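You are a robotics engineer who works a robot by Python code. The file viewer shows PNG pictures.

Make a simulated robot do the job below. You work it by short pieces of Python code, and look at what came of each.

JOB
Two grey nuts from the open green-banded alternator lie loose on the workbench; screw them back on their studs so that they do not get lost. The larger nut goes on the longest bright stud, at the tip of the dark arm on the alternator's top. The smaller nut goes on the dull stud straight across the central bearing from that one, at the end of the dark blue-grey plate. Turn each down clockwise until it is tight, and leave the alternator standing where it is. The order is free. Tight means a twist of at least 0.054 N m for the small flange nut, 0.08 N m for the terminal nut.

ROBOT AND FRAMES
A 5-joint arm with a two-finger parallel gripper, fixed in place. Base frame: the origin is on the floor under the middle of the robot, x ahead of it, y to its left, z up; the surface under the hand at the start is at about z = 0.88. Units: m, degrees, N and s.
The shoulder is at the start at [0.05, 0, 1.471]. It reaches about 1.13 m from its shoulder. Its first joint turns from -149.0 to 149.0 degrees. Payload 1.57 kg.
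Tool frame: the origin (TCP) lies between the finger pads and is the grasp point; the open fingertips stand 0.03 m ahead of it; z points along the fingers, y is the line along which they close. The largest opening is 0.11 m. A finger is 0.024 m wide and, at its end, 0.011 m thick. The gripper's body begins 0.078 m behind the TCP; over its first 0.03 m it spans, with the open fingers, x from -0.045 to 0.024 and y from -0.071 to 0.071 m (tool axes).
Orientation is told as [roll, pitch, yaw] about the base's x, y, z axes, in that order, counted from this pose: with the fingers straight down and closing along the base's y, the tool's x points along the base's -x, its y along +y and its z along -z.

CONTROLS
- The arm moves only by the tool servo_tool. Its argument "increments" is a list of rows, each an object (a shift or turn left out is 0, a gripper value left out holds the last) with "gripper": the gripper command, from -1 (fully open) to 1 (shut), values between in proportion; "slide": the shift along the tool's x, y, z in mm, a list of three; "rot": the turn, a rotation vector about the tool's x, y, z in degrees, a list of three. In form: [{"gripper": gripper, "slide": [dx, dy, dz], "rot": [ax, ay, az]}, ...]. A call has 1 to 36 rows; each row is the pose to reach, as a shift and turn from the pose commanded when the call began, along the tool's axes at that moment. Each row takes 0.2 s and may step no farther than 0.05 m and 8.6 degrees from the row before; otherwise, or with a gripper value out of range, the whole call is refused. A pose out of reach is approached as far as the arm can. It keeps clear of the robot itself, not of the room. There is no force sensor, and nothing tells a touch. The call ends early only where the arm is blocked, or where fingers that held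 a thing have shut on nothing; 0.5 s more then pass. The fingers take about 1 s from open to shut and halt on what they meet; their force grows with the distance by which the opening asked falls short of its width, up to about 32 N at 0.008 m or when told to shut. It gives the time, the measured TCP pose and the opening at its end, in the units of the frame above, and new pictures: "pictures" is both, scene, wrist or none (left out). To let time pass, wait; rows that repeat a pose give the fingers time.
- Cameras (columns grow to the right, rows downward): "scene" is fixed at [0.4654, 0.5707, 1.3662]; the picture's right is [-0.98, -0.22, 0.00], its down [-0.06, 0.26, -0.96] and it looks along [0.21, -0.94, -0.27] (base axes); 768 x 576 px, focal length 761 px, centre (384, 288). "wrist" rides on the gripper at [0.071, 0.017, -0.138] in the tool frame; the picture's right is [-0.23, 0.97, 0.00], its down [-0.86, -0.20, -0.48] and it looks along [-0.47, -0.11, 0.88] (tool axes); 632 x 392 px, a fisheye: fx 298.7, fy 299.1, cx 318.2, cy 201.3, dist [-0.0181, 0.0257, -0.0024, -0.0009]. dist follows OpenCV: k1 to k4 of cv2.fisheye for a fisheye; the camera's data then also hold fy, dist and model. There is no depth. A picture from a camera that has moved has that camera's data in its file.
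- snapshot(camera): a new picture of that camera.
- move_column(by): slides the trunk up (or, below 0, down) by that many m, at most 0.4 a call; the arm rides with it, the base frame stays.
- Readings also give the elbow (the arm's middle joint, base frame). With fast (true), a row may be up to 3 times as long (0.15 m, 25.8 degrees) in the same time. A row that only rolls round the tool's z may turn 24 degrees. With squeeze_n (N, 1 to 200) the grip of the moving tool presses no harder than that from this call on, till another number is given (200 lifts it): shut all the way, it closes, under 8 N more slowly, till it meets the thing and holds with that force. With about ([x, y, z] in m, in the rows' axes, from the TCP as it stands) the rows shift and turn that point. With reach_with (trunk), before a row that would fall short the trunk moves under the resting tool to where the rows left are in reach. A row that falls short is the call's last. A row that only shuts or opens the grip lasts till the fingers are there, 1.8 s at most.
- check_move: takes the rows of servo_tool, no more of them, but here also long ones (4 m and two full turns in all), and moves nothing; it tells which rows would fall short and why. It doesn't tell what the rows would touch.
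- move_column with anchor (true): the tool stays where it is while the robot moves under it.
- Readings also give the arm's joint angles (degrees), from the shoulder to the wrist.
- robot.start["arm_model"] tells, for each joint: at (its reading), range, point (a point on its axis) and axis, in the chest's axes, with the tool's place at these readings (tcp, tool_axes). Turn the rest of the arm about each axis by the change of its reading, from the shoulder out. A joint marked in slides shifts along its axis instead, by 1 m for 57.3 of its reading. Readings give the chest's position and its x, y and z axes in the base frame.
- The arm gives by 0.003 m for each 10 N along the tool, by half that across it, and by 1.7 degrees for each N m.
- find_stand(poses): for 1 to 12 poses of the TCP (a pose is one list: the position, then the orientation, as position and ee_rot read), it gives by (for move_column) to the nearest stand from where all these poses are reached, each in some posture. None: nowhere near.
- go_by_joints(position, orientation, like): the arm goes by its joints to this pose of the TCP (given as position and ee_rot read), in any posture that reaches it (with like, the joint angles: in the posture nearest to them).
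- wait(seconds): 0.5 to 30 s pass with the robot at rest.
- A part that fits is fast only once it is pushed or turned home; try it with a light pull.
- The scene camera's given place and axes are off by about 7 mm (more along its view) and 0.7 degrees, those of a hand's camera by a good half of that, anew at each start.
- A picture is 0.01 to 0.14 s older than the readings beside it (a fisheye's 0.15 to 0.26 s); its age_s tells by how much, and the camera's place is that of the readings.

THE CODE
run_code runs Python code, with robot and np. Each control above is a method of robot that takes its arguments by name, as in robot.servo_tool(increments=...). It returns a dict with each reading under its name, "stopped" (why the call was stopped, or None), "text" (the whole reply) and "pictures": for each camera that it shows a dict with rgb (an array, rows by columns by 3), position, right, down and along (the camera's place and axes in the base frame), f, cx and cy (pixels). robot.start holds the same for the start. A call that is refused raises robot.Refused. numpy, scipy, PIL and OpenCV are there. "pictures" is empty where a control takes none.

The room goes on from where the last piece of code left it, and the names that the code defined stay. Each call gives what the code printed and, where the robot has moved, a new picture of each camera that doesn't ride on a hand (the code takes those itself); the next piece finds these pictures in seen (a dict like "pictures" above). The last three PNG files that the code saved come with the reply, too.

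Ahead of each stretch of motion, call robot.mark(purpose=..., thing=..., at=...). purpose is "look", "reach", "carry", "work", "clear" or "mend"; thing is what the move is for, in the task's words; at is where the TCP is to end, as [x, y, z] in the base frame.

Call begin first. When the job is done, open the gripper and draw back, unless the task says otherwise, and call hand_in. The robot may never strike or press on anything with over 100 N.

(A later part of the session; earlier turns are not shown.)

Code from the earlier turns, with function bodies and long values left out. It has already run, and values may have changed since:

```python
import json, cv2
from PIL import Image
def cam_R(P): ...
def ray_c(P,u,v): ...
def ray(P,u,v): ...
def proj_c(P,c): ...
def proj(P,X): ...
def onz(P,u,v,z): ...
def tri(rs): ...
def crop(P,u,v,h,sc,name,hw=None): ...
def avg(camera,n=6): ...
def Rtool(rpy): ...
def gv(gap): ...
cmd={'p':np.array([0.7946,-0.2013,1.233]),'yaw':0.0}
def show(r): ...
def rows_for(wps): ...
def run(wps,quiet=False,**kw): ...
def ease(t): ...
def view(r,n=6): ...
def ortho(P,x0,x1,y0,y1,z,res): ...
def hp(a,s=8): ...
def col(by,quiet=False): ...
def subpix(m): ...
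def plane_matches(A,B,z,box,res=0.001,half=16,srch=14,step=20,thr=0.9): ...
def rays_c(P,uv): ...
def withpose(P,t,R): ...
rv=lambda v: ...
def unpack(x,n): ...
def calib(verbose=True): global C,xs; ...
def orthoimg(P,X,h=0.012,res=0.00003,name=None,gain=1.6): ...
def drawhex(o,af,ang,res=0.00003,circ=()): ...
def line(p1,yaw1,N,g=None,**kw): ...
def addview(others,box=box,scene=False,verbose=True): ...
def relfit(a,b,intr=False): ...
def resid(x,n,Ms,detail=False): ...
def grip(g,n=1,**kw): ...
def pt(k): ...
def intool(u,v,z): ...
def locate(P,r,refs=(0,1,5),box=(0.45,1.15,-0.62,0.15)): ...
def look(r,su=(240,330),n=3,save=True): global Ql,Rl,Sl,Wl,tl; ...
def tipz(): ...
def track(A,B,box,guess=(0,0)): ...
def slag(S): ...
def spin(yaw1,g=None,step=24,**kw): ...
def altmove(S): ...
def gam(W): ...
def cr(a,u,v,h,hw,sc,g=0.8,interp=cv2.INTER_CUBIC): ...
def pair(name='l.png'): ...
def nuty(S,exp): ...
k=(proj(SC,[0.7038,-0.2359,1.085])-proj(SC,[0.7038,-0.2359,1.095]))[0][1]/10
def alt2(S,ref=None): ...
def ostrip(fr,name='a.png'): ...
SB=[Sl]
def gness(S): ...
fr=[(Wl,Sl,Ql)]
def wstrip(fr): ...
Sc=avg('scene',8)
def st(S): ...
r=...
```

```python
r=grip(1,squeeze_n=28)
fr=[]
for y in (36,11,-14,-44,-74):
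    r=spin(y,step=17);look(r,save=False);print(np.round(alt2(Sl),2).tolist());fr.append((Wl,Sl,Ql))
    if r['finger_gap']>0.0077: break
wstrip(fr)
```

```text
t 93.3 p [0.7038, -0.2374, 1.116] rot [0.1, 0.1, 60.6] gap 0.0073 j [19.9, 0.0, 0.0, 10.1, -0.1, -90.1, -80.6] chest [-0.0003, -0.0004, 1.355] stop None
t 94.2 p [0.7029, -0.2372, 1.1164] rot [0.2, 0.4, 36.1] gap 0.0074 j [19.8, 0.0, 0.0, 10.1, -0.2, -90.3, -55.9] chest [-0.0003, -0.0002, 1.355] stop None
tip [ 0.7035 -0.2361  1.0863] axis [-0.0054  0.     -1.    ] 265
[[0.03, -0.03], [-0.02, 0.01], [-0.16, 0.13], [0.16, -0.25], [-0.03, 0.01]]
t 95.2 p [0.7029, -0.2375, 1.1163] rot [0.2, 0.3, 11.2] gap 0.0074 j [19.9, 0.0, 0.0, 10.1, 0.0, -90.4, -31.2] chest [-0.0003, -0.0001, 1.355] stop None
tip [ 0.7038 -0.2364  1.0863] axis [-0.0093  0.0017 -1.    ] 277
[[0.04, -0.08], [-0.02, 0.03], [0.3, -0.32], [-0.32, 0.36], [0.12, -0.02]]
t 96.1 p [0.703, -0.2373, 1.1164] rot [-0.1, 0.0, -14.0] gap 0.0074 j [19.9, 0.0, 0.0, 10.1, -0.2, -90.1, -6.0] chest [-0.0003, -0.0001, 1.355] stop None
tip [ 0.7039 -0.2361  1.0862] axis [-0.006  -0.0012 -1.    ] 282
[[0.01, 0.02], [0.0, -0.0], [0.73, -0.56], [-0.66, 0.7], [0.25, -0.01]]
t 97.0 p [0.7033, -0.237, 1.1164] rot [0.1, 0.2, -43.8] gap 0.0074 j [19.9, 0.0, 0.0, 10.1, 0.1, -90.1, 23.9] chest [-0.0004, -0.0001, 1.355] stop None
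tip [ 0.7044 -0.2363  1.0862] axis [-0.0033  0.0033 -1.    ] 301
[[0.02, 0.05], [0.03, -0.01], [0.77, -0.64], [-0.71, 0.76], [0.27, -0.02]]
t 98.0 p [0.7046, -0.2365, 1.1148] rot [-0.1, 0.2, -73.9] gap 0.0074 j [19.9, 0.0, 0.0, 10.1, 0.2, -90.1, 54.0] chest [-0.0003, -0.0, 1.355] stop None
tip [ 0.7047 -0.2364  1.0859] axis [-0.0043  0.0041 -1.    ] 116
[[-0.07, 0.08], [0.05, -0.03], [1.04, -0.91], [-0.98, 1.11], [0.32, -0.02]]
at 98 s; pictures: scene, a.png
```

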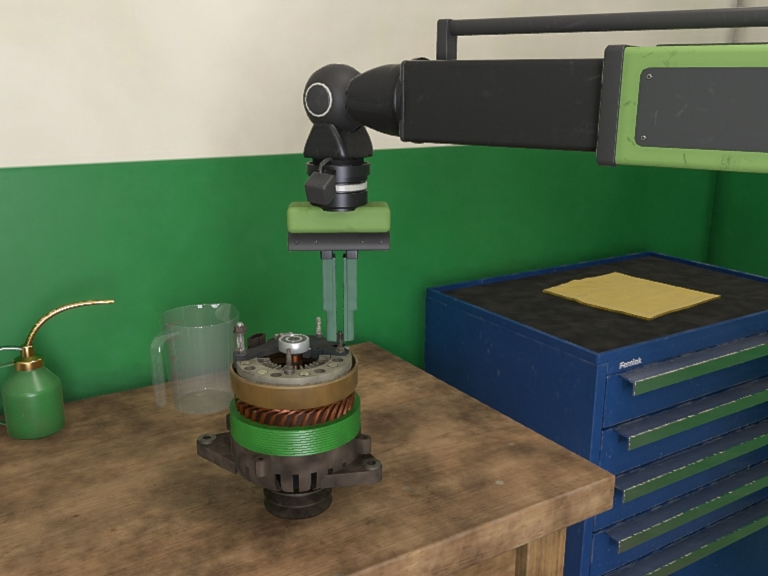

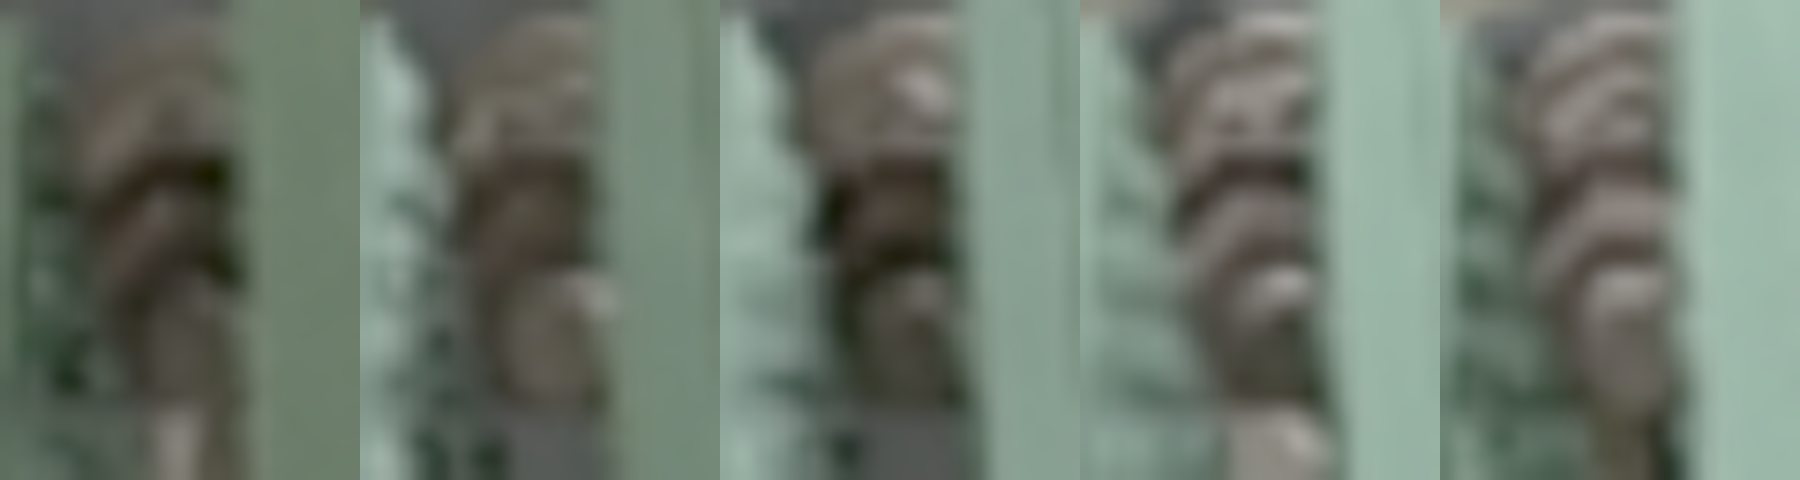

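```python
for y in (-159,-188):
    r=spin(y,step=17)
r=grip(gv(0.016));r=spin(112);look(r,save=False,n=6);print(np.round(alt2(Sl),2).tolist())
SB.append(Sl)
def vmin(a):
    i=int(np.argmin(a[1:-1]))+1;return i+0.5*(a[i-1]-a[i+1])/(a[i-1]-2*a[i]+a[i+1])
def depthB(S):
    g=gness(S);c=g[327:335,339:342].min(1);tip=327+np.interp(-30,-c,np.arange(8))
    fl=335+vmin(g[335:342,335:337].sum(1)+g[335:342,344:346].sum(1));return round(tip,2),round(fl,2),round((fl-tip)/k,2)
print([depthB(s) for s in SB])
o=orthoimg(Ql,tl+Rl@[0,0,0.0265],gain=3);Image.fromarray(drawhex(o,0.008,112+90,circ=[0.005])).save('o.png')
Image.fromarray(np.hstack([cr(s,340,341,15,10,24) for s in SB])).save('b.png')
```

```text
t 99.7 p [0.7056, -0.2359, 1.1171] rot [-0.1, 0.3, -158.9] gap 0.0076 j [19.9, 0.0, 0.0, 10.1, 0.3, -89.8, 139.0] chest [-0.0, 0.0003, 1.355] stop None
t 100.6 p [0.7055, -0.2358, 1.1171] rot [-0.4, 0.1, 171.8] gap 0.0076 j [20.0, 0.0, 0.0, 10.1, 0.4, -90.1, 168.1] chest [-0.0, 0.0002, 1.355] stop None
t 101.2 p [0.7043, -0.2367, 1.1157] rot [0.0, 0.1, 171.8] gap 0.0165 j [19.9, 0.0, 0.0, 10.1, 0.0, -89.8, 168.3] chest [-0.0002, -0.0, 1.3551] stop None
t 104.5 p [0.7044, -0.2366, 1.1157] rot [0.0, -0.1, 112.1] gap 0.0165 j [19.9, 0.0, 0.0, 10.2, 0.0, -90.2, -132.0] chest [-0.0003, -0.0001, 1.355] stop None
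tip [ 0.704  -0.2365  1.0861] axis [-0.0026  0.002  -1.    ] 226
[[0.1, -0.07], [-0.05, 0.02], [-0.22, 0.13], [0.19, -0.26], [-0.04, 0.03]]
[(np.float64(331.39), np.float64(337.75), np.float64(7.71)), (np.float64(330.96), np.float64(337.73), np.float64(8.2)), (np.float64(331.26), np.float64(338.37), np.float64(8.61))]
at 105 s; pictures: scene, o.png, b.png
```

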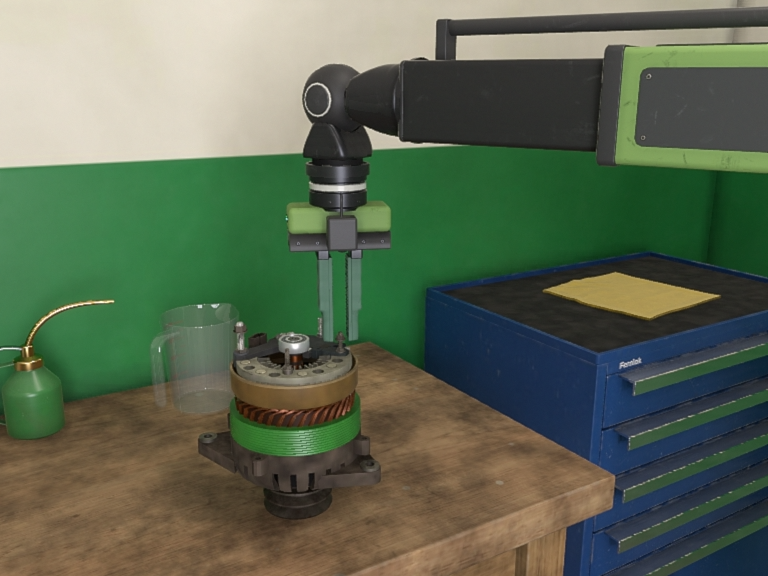

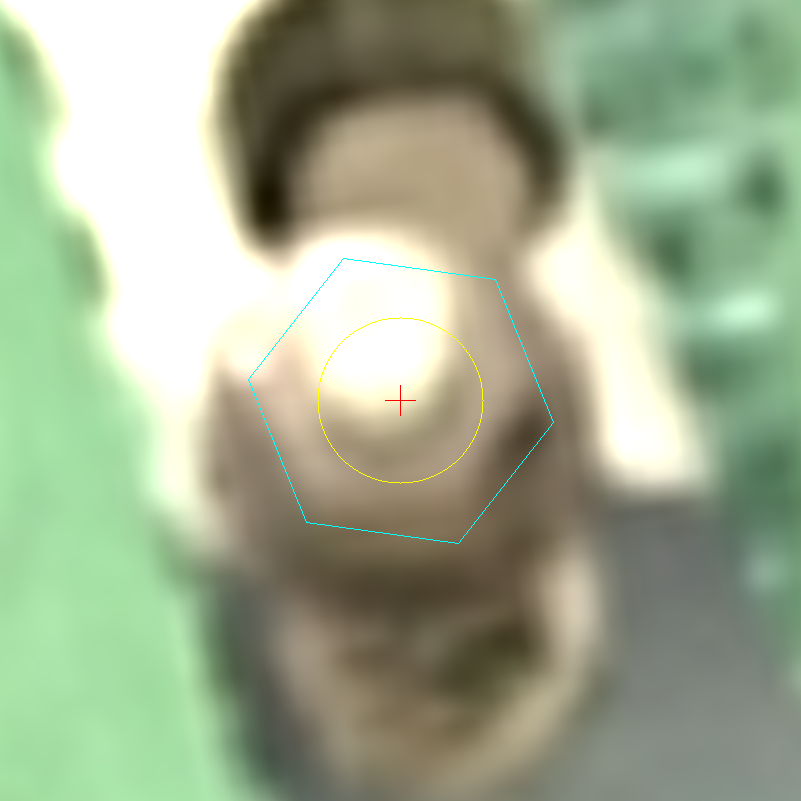

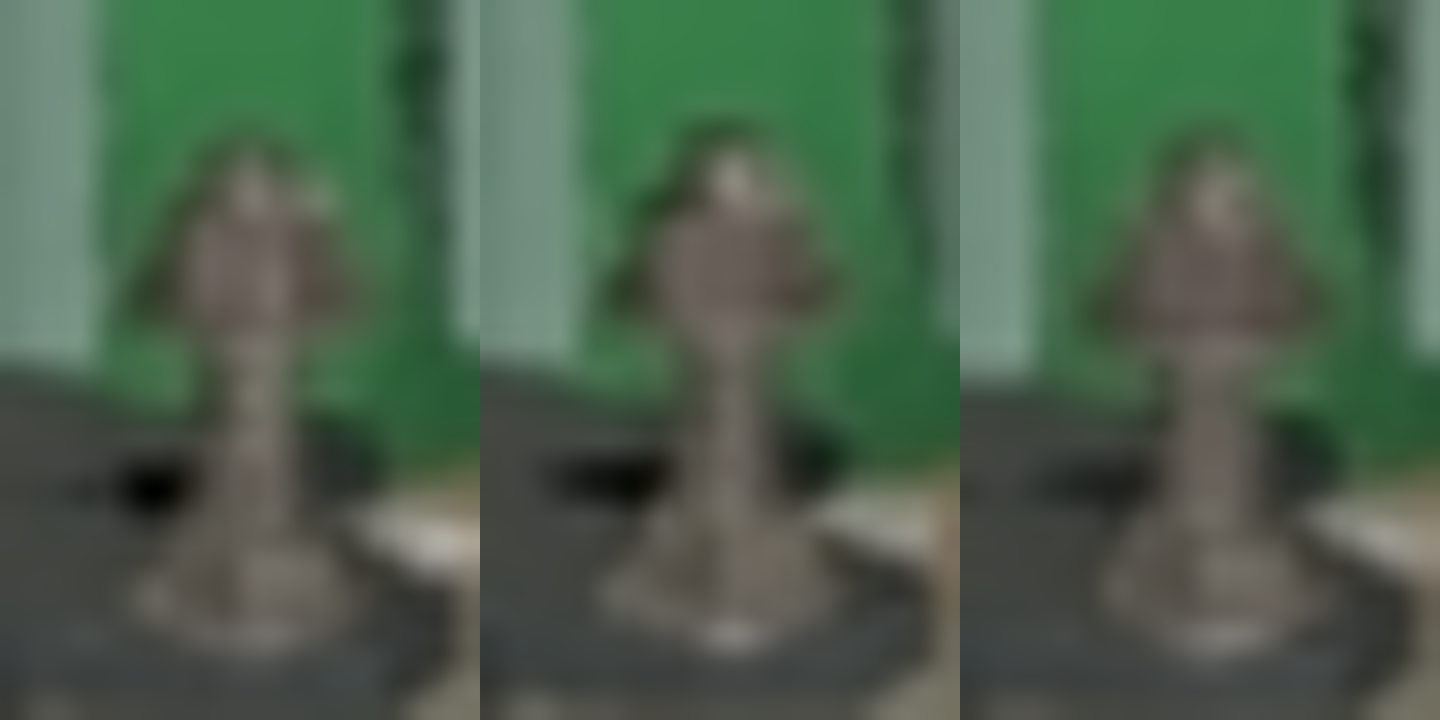

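```python
def hexview(Q,X,af,ang,h=0.009,lo=25,hi=95,name='o.png'):
    res=h/300
    o=ortho(Q,X[0]-h,X[0]+h,X[1]-h,X[1]+h,X[2],res)[:600,:600];o=np.clip((o-lo)/(hi-lo)*255,0,255).astype(np.uint8).copy()
    Image.fromarray(np.hstack([o,drawhex(o.copy(),af,ang+90,res=res)])).save(name)
hexview(Ql,[0.7037,-0.2356,1.0893],0.008,120)
```

```text
at 105 s; pictures: o.png
```

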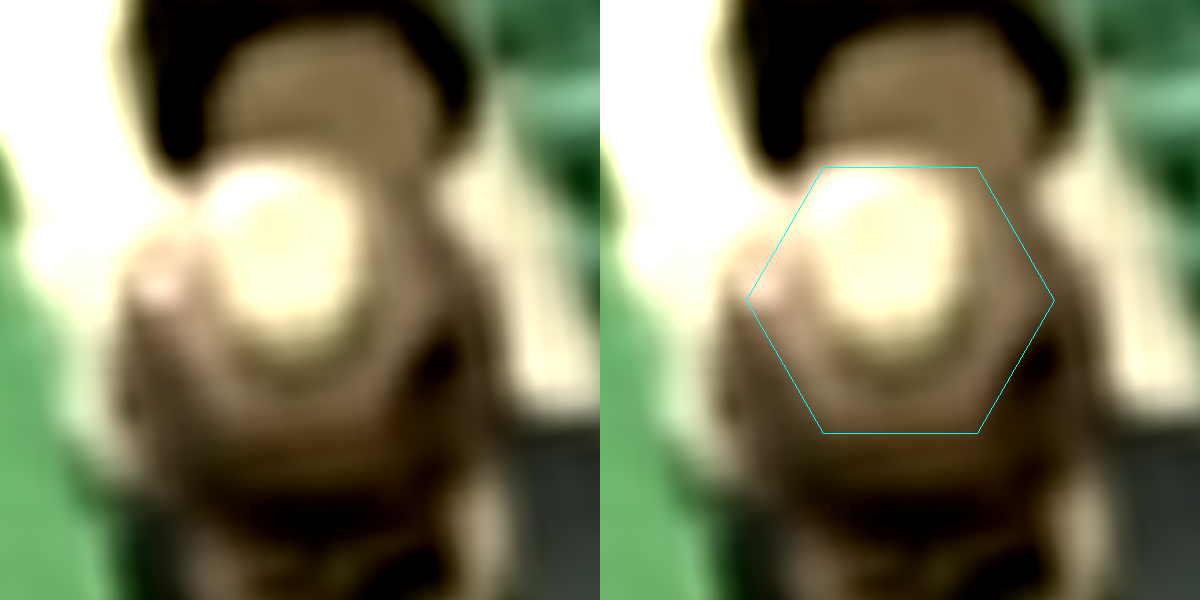

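```python
r=spin(121)
r=col(-0.001)
r=grip(1,squeeze_n=200)
fr=[]
for y in (44,-33,-110,-188):
    r=spin(y,step=20);look(r,save=False);print(np.round(alt2(Sl),2).tolist());fr.append((Wl,Sl,Ql))
wstrip(fr)
r=grip(gv(0.016));r=spin(121);look(r,save=False,n=6);print(np.round(alt2(Sl),2).tolist())
SB.append(Sl);print([float(depthB(s)[2]) for s in SB])
hexview(Ql,[0.7037,-0.2360,1.0887],0.008,121)
Image.fromarray(np.hstack([cr(s,340,341,15,10,20) for s in SB])).save('b.png')
```

```text
t 105.3 p [0.7044, -0.2365, 1.1157] rot [0.3, 0.0, 121.1] gap 0.0165 j [19.8, 0.0, 0.0, 10.2, -0.1, -90.2, -140.9] chest [-0.0003, -0.0001, 1.355] stop None
t 105.8 p [0.7059, -0.2358, 1.1144] rot [0.3, 0.0, 121.0] gap 0.0165 j [19.8, 0.0, 0.0, 10.2, 0.0, -90.2, -140.9] chest [-0.0003, 0.0003, 1.3532] stop None
t 106.3 p [0.7055, -0.2361, 1.1144] rot [0.3, 0.0, 121.0] gap 0.0071 j [19.8, 0.0, 0.0, 10.2, -0.1, -90.2, -140.9] chest [-0.0004, 0.0003, 1.3531] stop None
t 108.0 p [0.7043, -0.238, 1.1155] rot [0.3, 0.3, 43.9] gap 0.0071 j [19.9, 0.0, 0.0, 10.2, -0.1, -90.4, -63.8] chest [-0.0004, 0.0001, 1.3531] stop None
tip [ 0.7038 -0.2367  1.0853] axis [-0.0046  0.0018 -1.    ] 242
[[0.03, -0.02], [-0.01, -0.02], [0.15, -0.21], [-0.27, 0.24], [0.11, -0.03]]
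t 109.4 p [0.7046, -0.2376, 1.1155] rot [-0.2, 0.2, -32.8] gap 0.0071 j [19.8, 0.0, 0.0, 10.2, -0.2, -90.4, 13.1] chest [-0.0003, 0.0002, 1.3531] stop None
tip [ 0.7045 -0.2367  1.0851] axis [-0.0105 -0.0005 -0.9999] 314
[[-0.16, 0.17], [0.03, -0.01], [0.95, -0.83], [-0.87, 0.98], [0.28, -0.01]]
t 110.8 p [0.7061, -0.2362, 1.1152] rot [-0.2, 0.1, -109.7] gap 0.0071 j [19.9, 0.0, 0.0, 10.2, 0.1, -90.2, 89.8] chest [-0.0001, 0.0005, 1.3532] stop None
tip [ 0.705  -0.2364  1.0846] axis [-0.0056  0.0039 -1.    ] 111
[[0.04, 0.13], [0.02, -0.02], [0.82, -0.72], [-0.75, 0.87], [0.28, -0.01]]
t 112.2 p [0.7063, -0.2363, 1.1152] rot [-0.1, -0.2, 172.2] gap 0.0072 j [19.9, 0.0, 0.0, 10.2, 0.1, -90.2, 168.0] chest [-0.0001, 0.0004, 1.3531] stop None
tip [ 0.705  -0.2364  1.0851] axis [-0.0031  0.0069 -1.    ] 271
[[-0.03, -0.02], [0.02, 0.02], [-0.04, 0.06], [0.04, -0.05], [-0.01, 0.0]]
t 113.0 p [0.7062, -0.2363, 1.1153] rot [-0.1, -0.2, 172.2] gap 0.0163 j [19.8, 0.0, 0.0, 10.2, 0.0, -90.3, 168.1] chest [-0.0003, 0.0003, 1.3531] stop None
t 116.2 p [0.7058, -0.2365, 1.1153] rot [0.0, -0.1, 121.3] gap 0.0163 j [19.9, 0.0, 0.0, 10.1, 0.0, -90.1, -141.1] chest [-0.0004, 0.0003, 1.3531] stop None
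tip [ 0.7045 -0.2361  1.085 ] axis [-0.0024  0.0034 -1.    ] 221
[[-0.01, -0.04], [-0.0, 0.03], [-0.06, 0.08], [0.04, -0.1], [-0.01, 0.0]]
[7.71, 8.2, 8.61, 9.1]
at 116 s; pictures: scene, a.png, o.png, b.png
```

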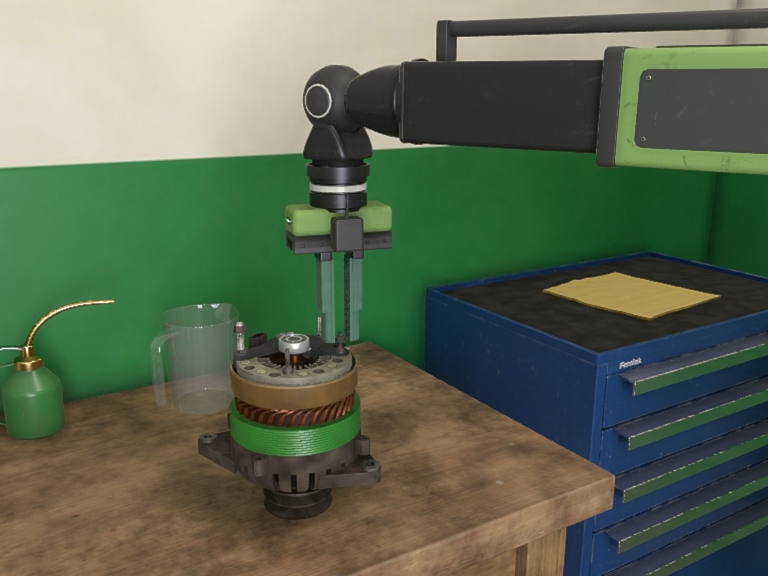

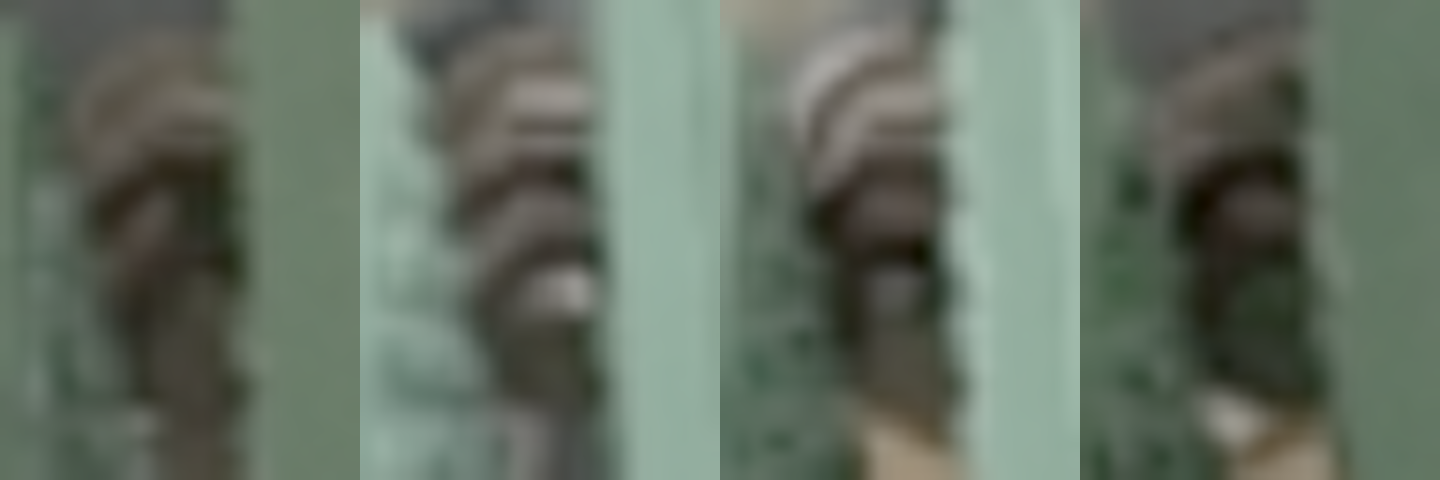

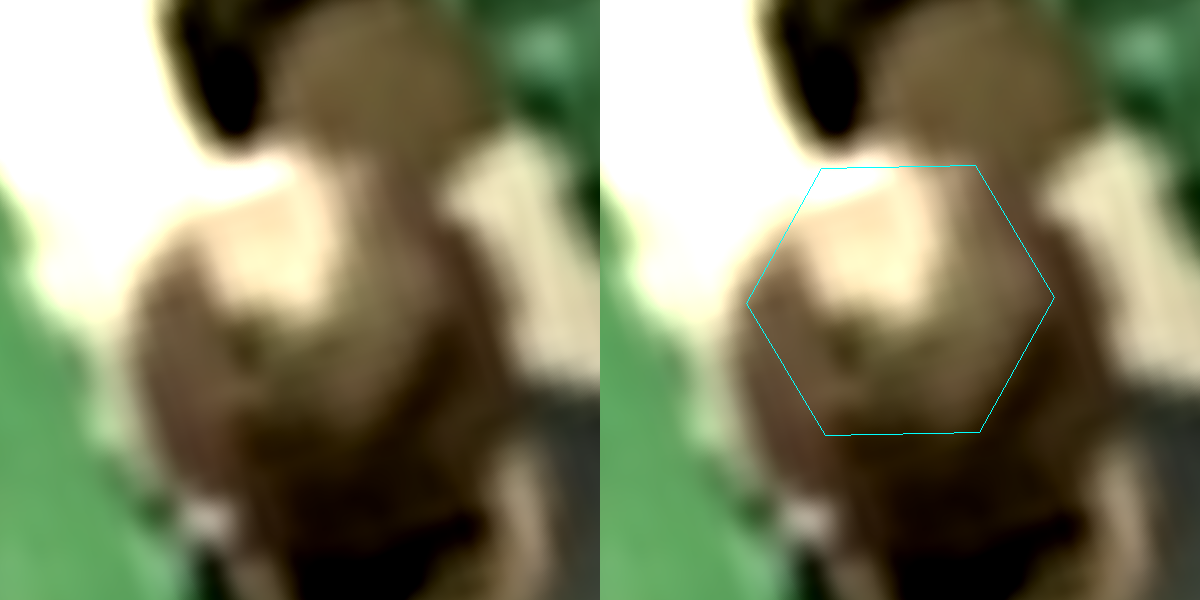

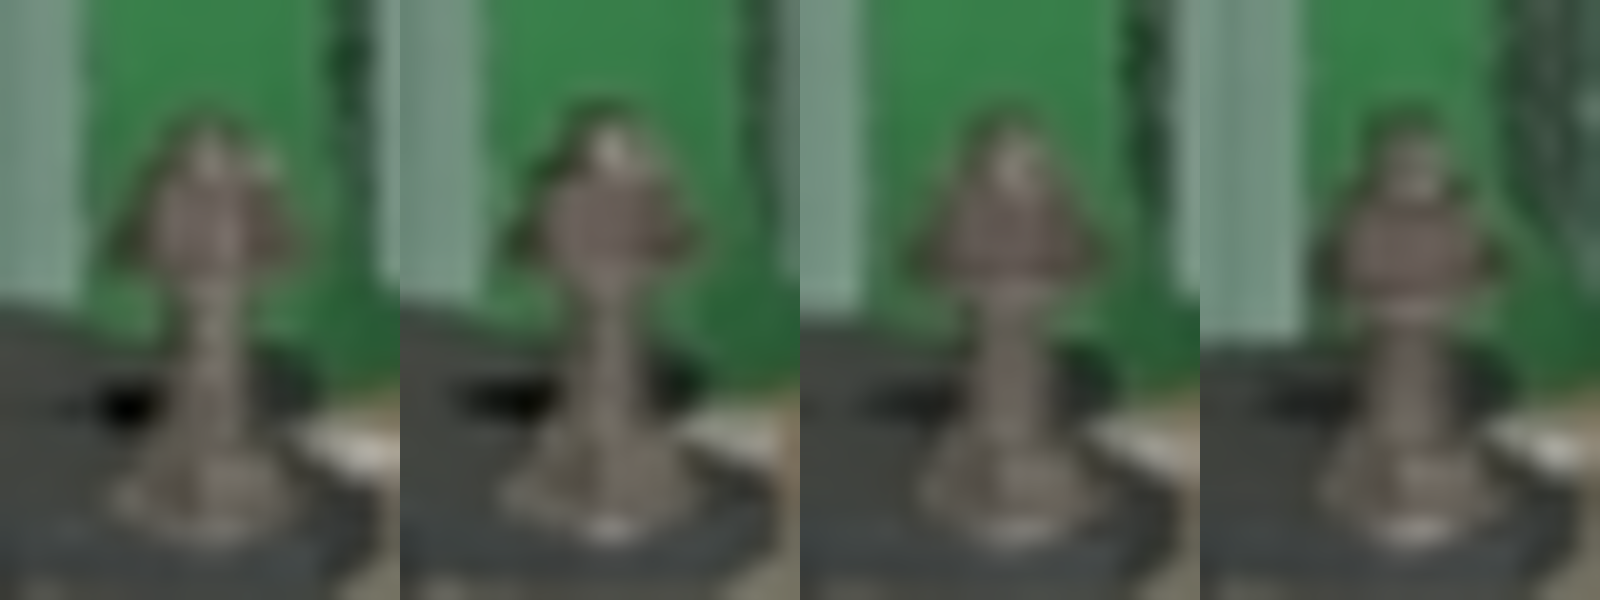

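```python
def tip(): return tl+Rl@[0,0,0.03]
def stroke(target,gopen,glim,y0=112,dz=0,mid=True):
    e=np.array(target)-tip()[:2]
    if np.linalg.norm(e)>0.0006: line(cmd['p']+[e[0],e[1],0],cmd['yaw'],1,quiet=True)
    if dz: col(-dz,quiet=True)
    r=grip(1,quiet=True);gs=[r['finger_gap']]
    for y in ((y0-138,y0-300) if mid else (y0-300,)):
        r=spin(y,quiet=True);gs.append(r['finger_gap'])
        if r['stopped'] or r['finger_gap']>glim:
            print('halt',gs);show(r);look(r,save=False);return False
    r=grip(gv(gopen),quiet=True);r=spin(y0,quiet=True);look(r,save=False,n=4)
    print('gaps',gs,'alt',np.round(alt2(Sl)[2],2),'t',r['clock']);return True
WB=[]
for i in range(3):
    ok=stroke([0.7037,-0.2359],0.016,0.0074,dz=0.0013 if i%2==0 and i>0 else (0.0007 if i==0 else 0))
    if not ok: break
    SB.append(Sl);WB.append(Wl)
print([float(depthB(s)[2]) for s in SB])
Image.fromarray(np.hstack([cr(s,340,341,15,9,18) for s in SB[-5:]])).save('b.png')
```

```text
tip [ 0.7036 -0.2359  1.0839] axis [-0.003   0.0033 -1.    ] 204
gaps [0.0072, 0.0073, 0.0073] alt [ 0.77 -0.68] t 125.5
tip [ 0.7034 -0.236   1.0839] axis [-0.0018  0.002  -1.    ] 224
gaps [0.0072, 0.0072, 0.0074] alt [ 0.29 -0.36] t 134.0
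tip [ 0.7038 -0.2357  1.0828] axis [-0.0006  0.0032 -1.    ] 215
gaps [0.0074, 0.0074, 0.0074] alt [ 0.42 -0.37] t 142.9
[7.71, 8.2, 8.61, 9.1, 9.41, 9.57, 9.6]
at 143 s; pictures: scene, b.png
```

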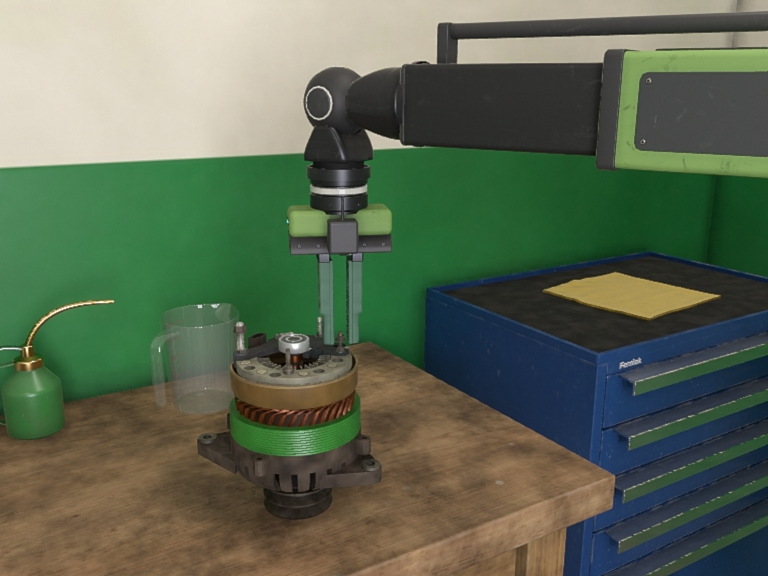

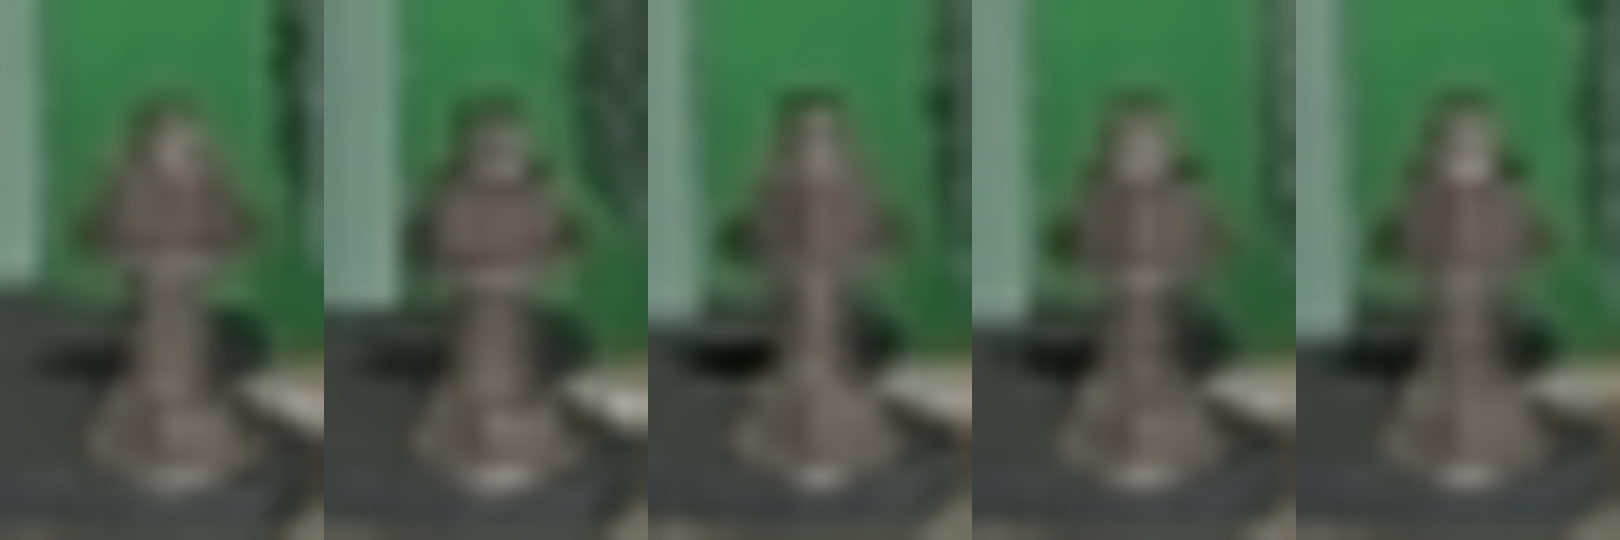

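```python
Qp=Ql;Sp=Sl
r=grip(1)
r=spin(94);r=spin(76);look(r,save=False);Wm=Wl
r=grip(gv(0.022));r=robot.wait(seconds=0.5);look(r,save=False,n=6);print(np.round(alt2(Sl),2).tolist())
hexview(Qp,[0.7039,-0.2362,1.0883],0.008,106,name='o1.png');hexview(Ql,[0.7039,-0.2362,1.0883],0.008,106,name='o2.png')
Image.fromarray(np.vstack([np.array(Image.open('o1.png')),np.array(Image.open('o2.png'))])).save('o.png')
Image.fromarray(np.hstack([st(s) for s in (SB[-3],Sp,Sl)])).save('b.png')
wstrip([(Wm,),(Wl,)])
```

```text
t 143.5 p [0.7041, -0.2365, 1.1116] rot [-0.1, -0.1, 112.1] gap 0.0074 j [19.9, 0.0, 0.0, 10.1, 0.1, -90.0, -132.0] chest [-0.0003, 0.0001, 1.3511] stop None
t 144.3 p [0.7048, -0.2357, 1.1124] rot [-0.1, -0.3, 94.3] gap 0.0074 j [19.9, 0.0, 0.0, 10.0, 0.3, -90.0, -114.2] chest [-0.0003, 0.0004, 1.351] stop None
t 145.3 p [0.7043, -0.236, 1.1124] rot [0.0, 0.0, 76.2] gap 0.0082 j [19.8, 0.0, 0.0, 10.0, 0.0, -90.1, -96.0] chest [-0.0003, 0.0002, 1.351] stop None
tip [ 0.7032 -0.2346  1.0828] axis [-0.0011  0.0046 -1.    ] 175
t 145.9 p [0.7047, -0.2349, 1.1124] rot [0.1, 0.0, 76.0] gap 0.0218 j [19.8, 0.0, 0.0, 10.1, -0.1, -90.1, -95.9] chest [-0.0003, 0.0001, 1.3511] stop None
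tip [ 0.7044 -0.2355  1.0829] axis [-0.0021 -0.0012 -1.    ] 174
[[0.27, -0.77], [-0.1, 0.0], [-1.4, 1.09], [1.29, -1.43], [-0.36, 0.09]]
at 146 s; pictures: scene, o.png, b.png, a.png
```

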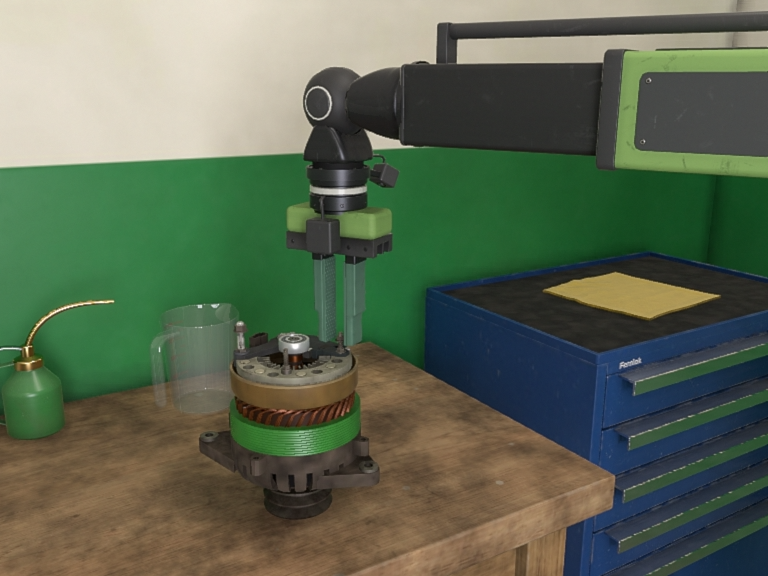

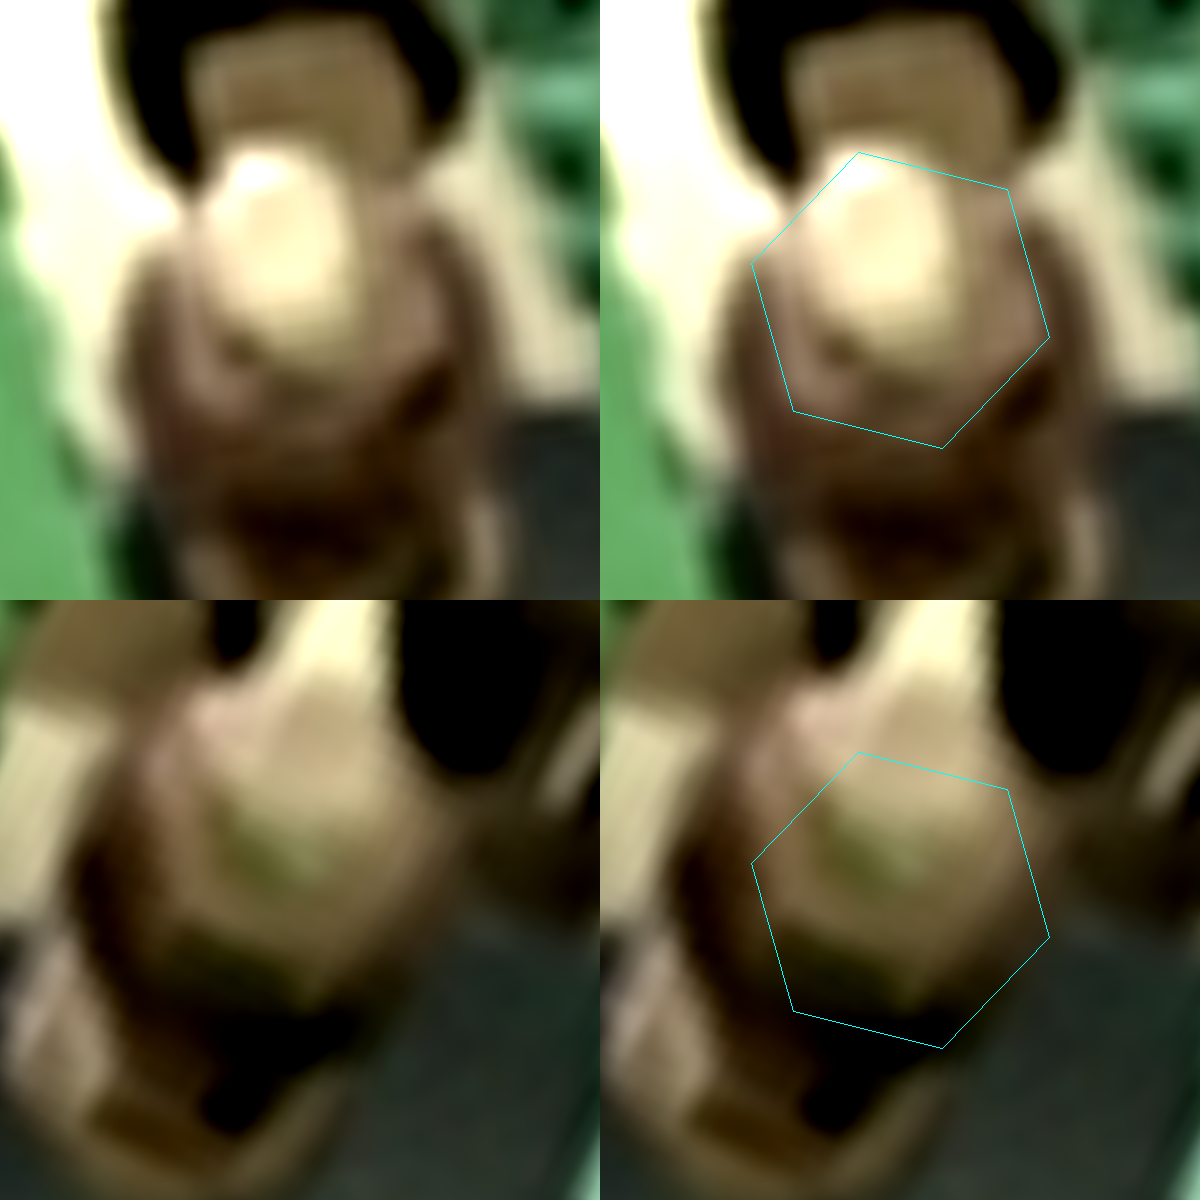

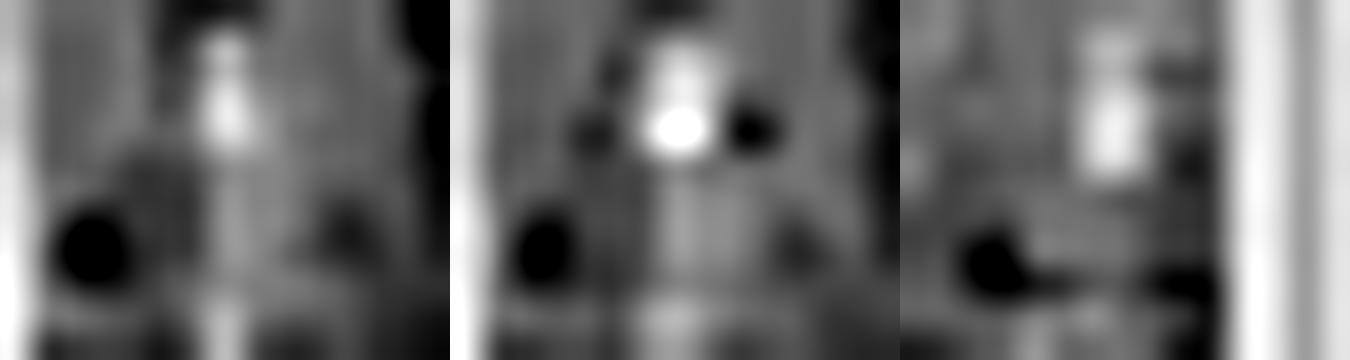

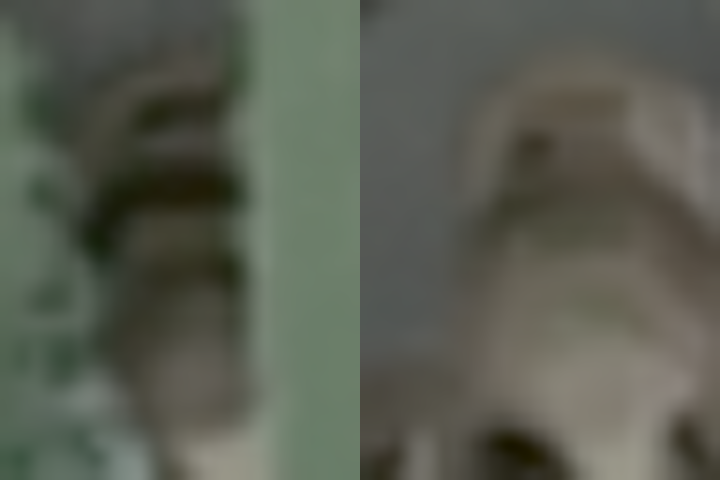

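```python
robot.mark(purpose='clear',thing='smaller nut',at=[0.704,-0.236,1.147])
r=col(0.034)
robot.mark(purpose='reach',thing='larger nut',at=[0.8113,-0.2013,1.128])
r=line([0.8129,-0.2015],134,11)
r=robot.wait(seconds=0.5);look(r,su=(240,330),n=6);print(np.round(alt2(Sl),2).tolist())
hexview(Ql,[0.8113,-0.2013,1.1040],0.012,134,h=0.012,lo=15,hi=90)
```

```text
t 147.4 p [0.7045, -0.2372, 1.1472] rot [0.1, 0.0, 76.1] gap 0.0218 j [19.8, 0.0, 0.0, 10.1, 0.0, -90.1, -95.9] chest [0.0003, 0.0007, 1.3855] stop None
t 150.0 p [0.8121, -0.2018, 1.146] rot [-0.2, 0.2, 134.1] gap 0.0218 j [14.8, 0.0, 0.0, 15.3, 0.0, -89.8, -148.8] chest [0.0004, 0.0007, 1.3853] stop None
tip [ 0.8118 -0.2004  1.1168] axis [ 0.004   0.0028 -1.    ] 315
[[0.28, -0.83], [0.1, -0.08], [-1.54, 1.06], [1.28, -1.45], [-0.35, 0.09]]
at 151 s; pictures: scene, l.png, o.png
```

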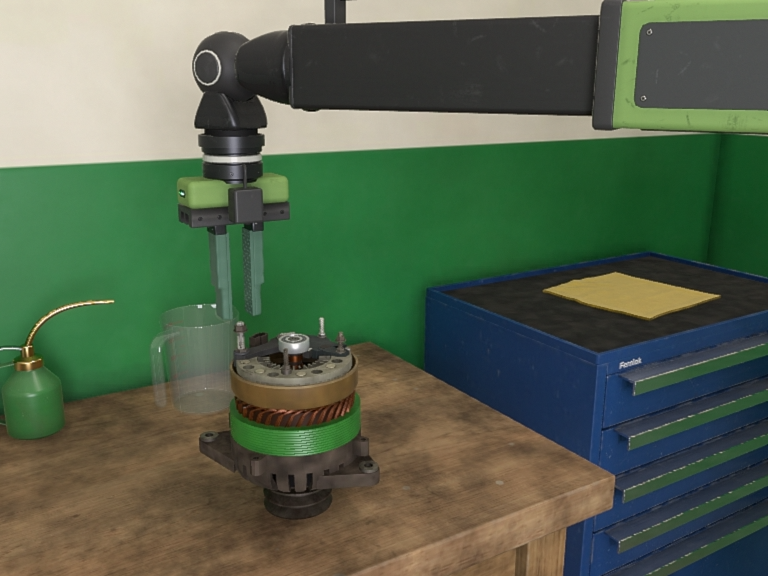

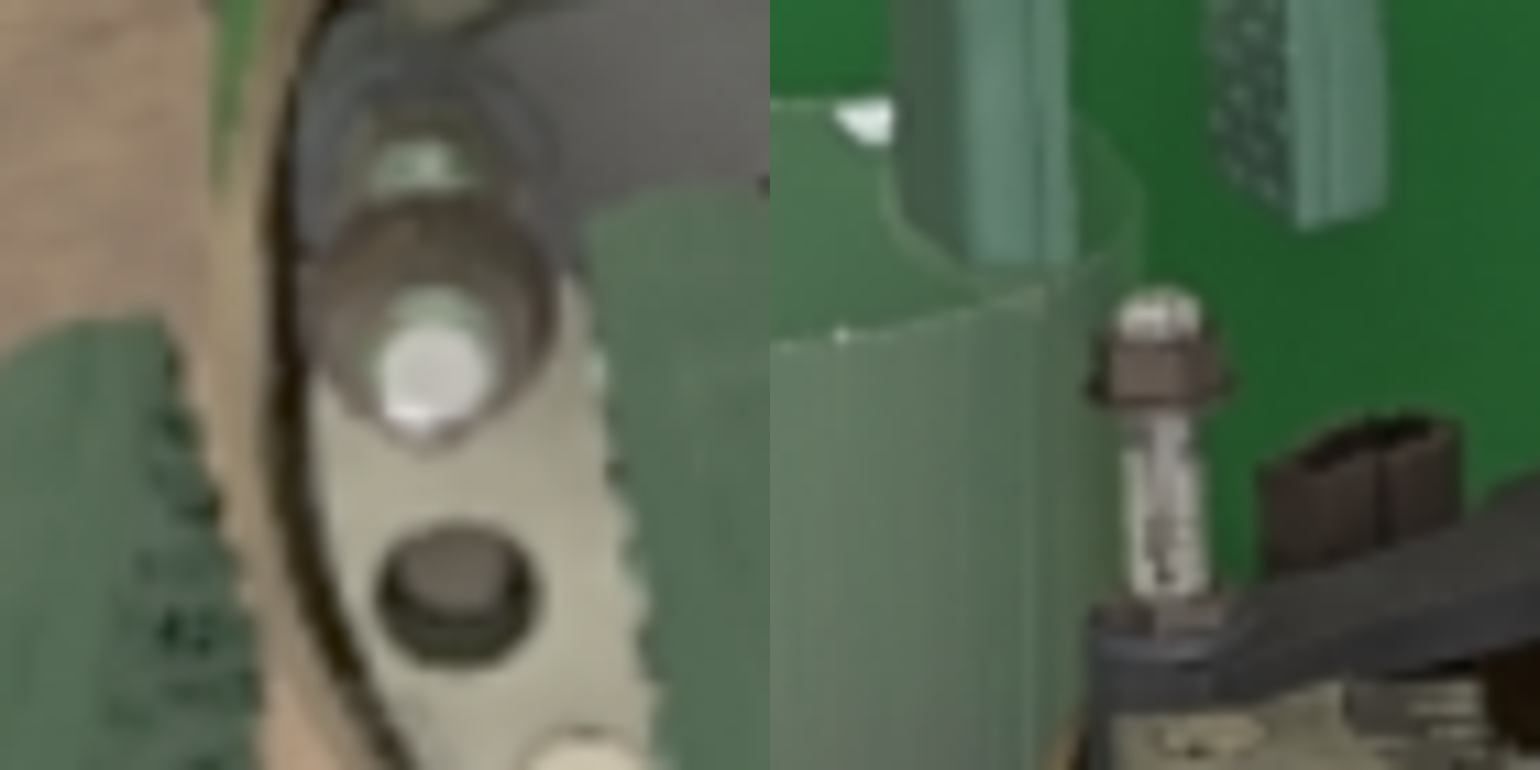

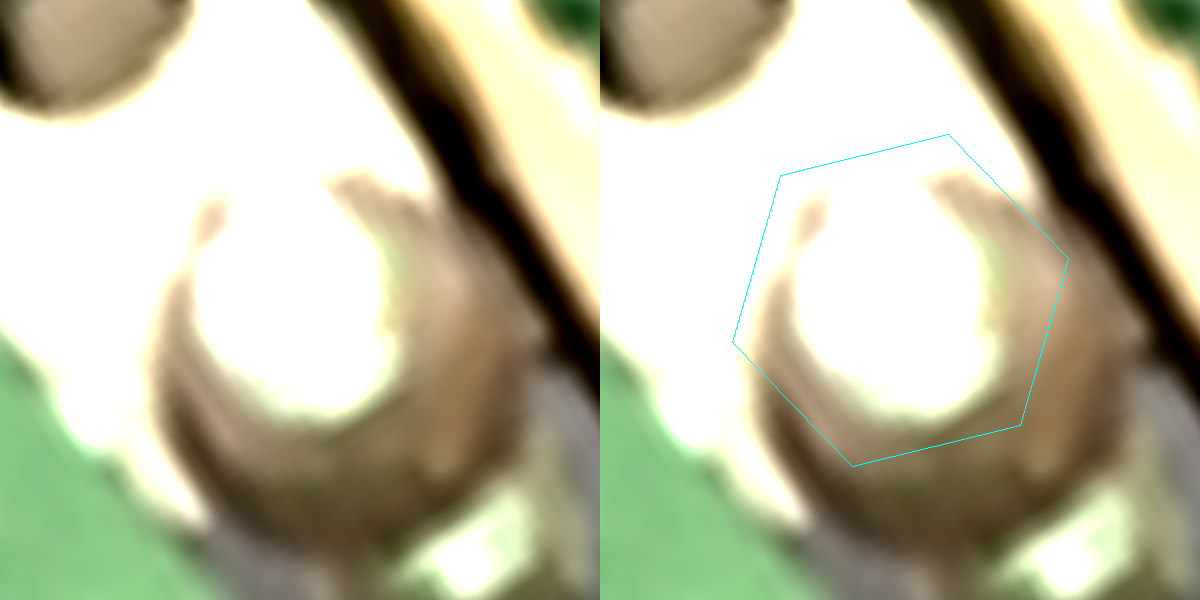

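```python
SA=[Sl]
r=line(cmd['p']+[0,-0.0009,0],134,1,g=gv(0.0205))
r=col(-0.0193)
robot.mark(purpose='work',thing='larger nut',at=[0.8115,-0.2015,1.127])
r=grip(1,squeeze_n=200)
fr=[]
for y in (34,-66,-166):
    r=spin(y);look(r,save=False);print(np.round(alt2(Sl),2).tolist());fr.append((Wl,Sl,Ql))
    if r['finger_gap']>0.0122 or r['stopped']: break
def wstrip(fr): Image.fromarray(np.hstack([cr(f[0],320,177,19,14,15,0.55) for f in fr])).save('a.png')
wstrip(fr)
```

```text
t 151.2 p [0.8132, -0.2013, 1.1463] rot [-0.3, 0.3, 134.1] gap 0.0218 j [14.8, 0.0, 0.0, 15.4, 0.1, -89.8, -148.9] chest [0.0003, 0.0007, 1.3853] stop None
t 152.2 p [0.8136, -0.2016, 1.1263] rot [-0.3, 0.3, 134.1] gap 0.0218 j [14.8, 0.0, 0.0, 15.4, 0.0, -89.8, -148.9] chest [-0.0, -0.0004, 1.3669] stop None
t 152.8 p [0.813, -0.2018, 1.1286] rot [-0.2, 0.2, 134.0] gap 0.0113 j [14.8, 0.0, 0.0, 15.4, 0.0, -89.9, -148.8] chest [-0.0001, -0.0004, 1.3669] stop None
t 154.4 p [0.8115, -0.2035, 1.1271] rot [0.0, 0.3, 34.3] gap 0.0112 j [14.9, 0.0, 0.0, 15.5, -0.1, -90.2, -49.2] chest [-0.0007, -0.0004, 1.3657] stop None
tip [ 0.8126 -0.2027  1.0979] axis [-0.0046 -0.0046 -1.    ] 113
[[0.39, -0.55], [0.06, -0.12], [-2.25, 1.63], [2.02, -2.13], [-0.47, 0.12]]
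t 156.0 p [0.8116, -0.203, 1.1268] rot [-0.3, -0.4, -65.8] gap 0.0112 j [14.8, 0.0, 0.0, 15.4, -0.4, -90.0, 51.0] chest [-0.0009, -0.0001, 1.3652] stop None
tip [ 0.8121 -0.2028  1.0971] axis [-0.0015 -0.0047 -1.    ] 156
[[0.52, -0.58], [0.09, -0.14], [-2.29, 1.68], [2.09, -2.2], [-0.47, 0.14]]
t 157.6 p [0.8126, -0.2034, 1.1265] rot [0.2, 0.0, -165.9] gap 0.0112 j [14.8, 0.0, 0.0, 15.4, -0.3, -90.0, 151.1] chest [-0.0005, -0.0002, 1.3652] stop None
tip [ 0.8124 -0.2032  1.0972] axis [-0.0017 -0.0004 -1.    ] 279
[[0.61, -0.8], [0.1, -0.15], [-1.99, 1.41], [1.78, -1.97], [-0.46, 0.12]]
at 158 s; pictures: scene, a.png
```

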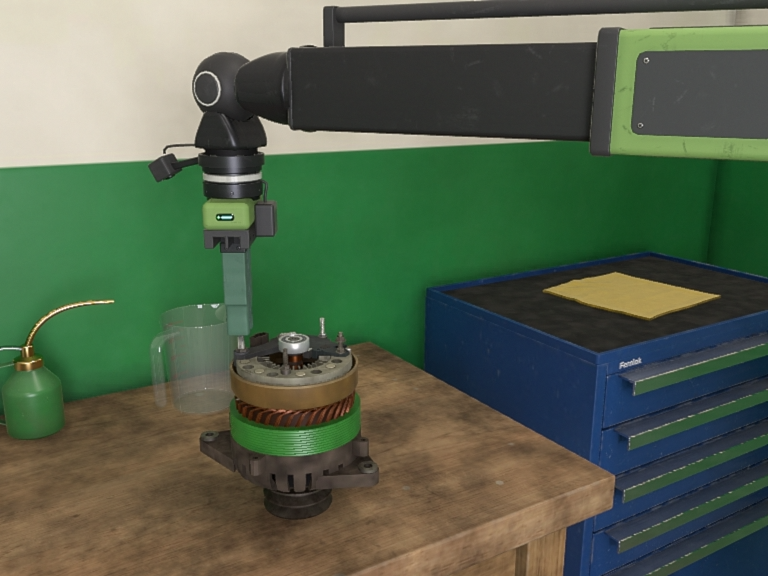

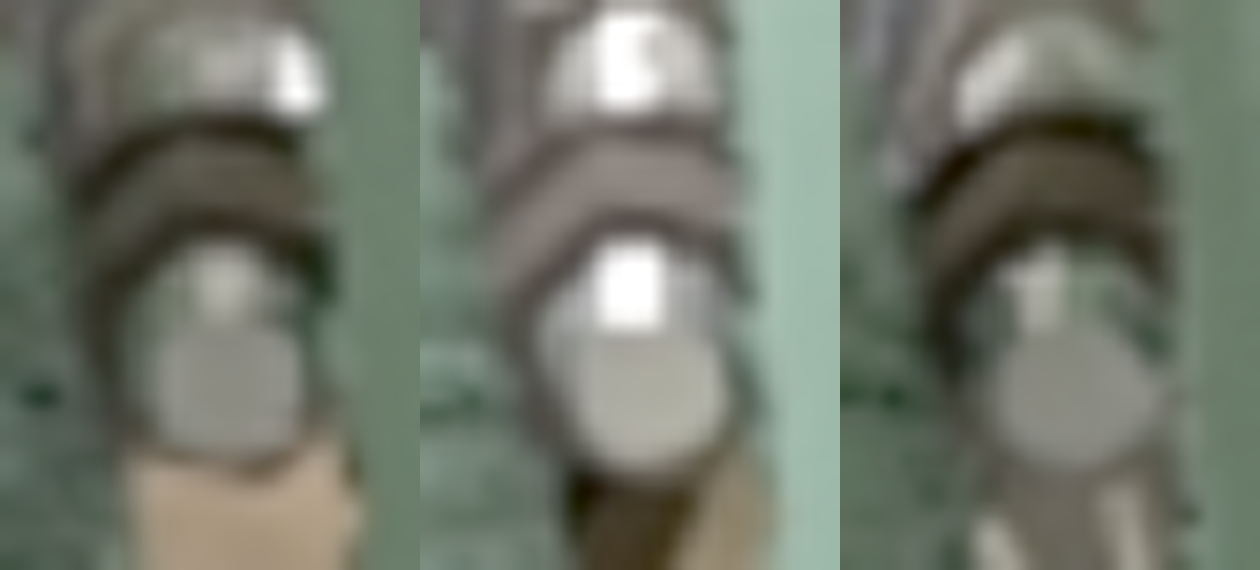

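```python
def strokeA():
    global r,fr
    r=grip(gv(0.0205),quiet=True);r=spin(134,quiet=True);look(r,save=False,n=4);SA.append(Sl)
    r=col(-0.001,quiet=True)
    r=grip(1,quiet=True);gs=[r['finger_gap']];fr=[]
    for y in (34,-66,-166):
        r=spin(y,quiet=True);gs.append(r['finger_gap']);fr.append((avg('wrist',3),))
        if r['finger_gap']>0.0119 or r['stopped']: print('halt',gs);show(r);return False
    print(gs,np.round(alt2(avg('scene',2))[2],2));return True
for i in range(3):
    if not strokeA(): break
wstrip(fr)
Image.fromarray(np.hstack([cr(s,240,336,19,11,16) for s in SA[-5:]])).save('b.png')
```

```text
tip [ 0.8126 -0.2014  1.0972] axis [ 0.0006  0.0049 -1.    ] 299
[0.0116, 0.0116, 0.0116, 0.0116] [-2.59  1.99]
tip [ 0.812  -0.2018  1.0963] axis [-0.0007  0.0066 -1.    ] 239
halt [0.0115, 0.0114, 0.0127]
t 175.9 p [0.8124, -0.2022, 1.1247] rot [-0.3, -0.3, -65.9] gap 0.0127 j [14.7, 0.0, 0.0, 15.4, -0.4, -90.0, 51.2] chest [-0.0012, 0.0, 1.3625] stop None
at 176 s; pictures: scene, a.png, b.png
```

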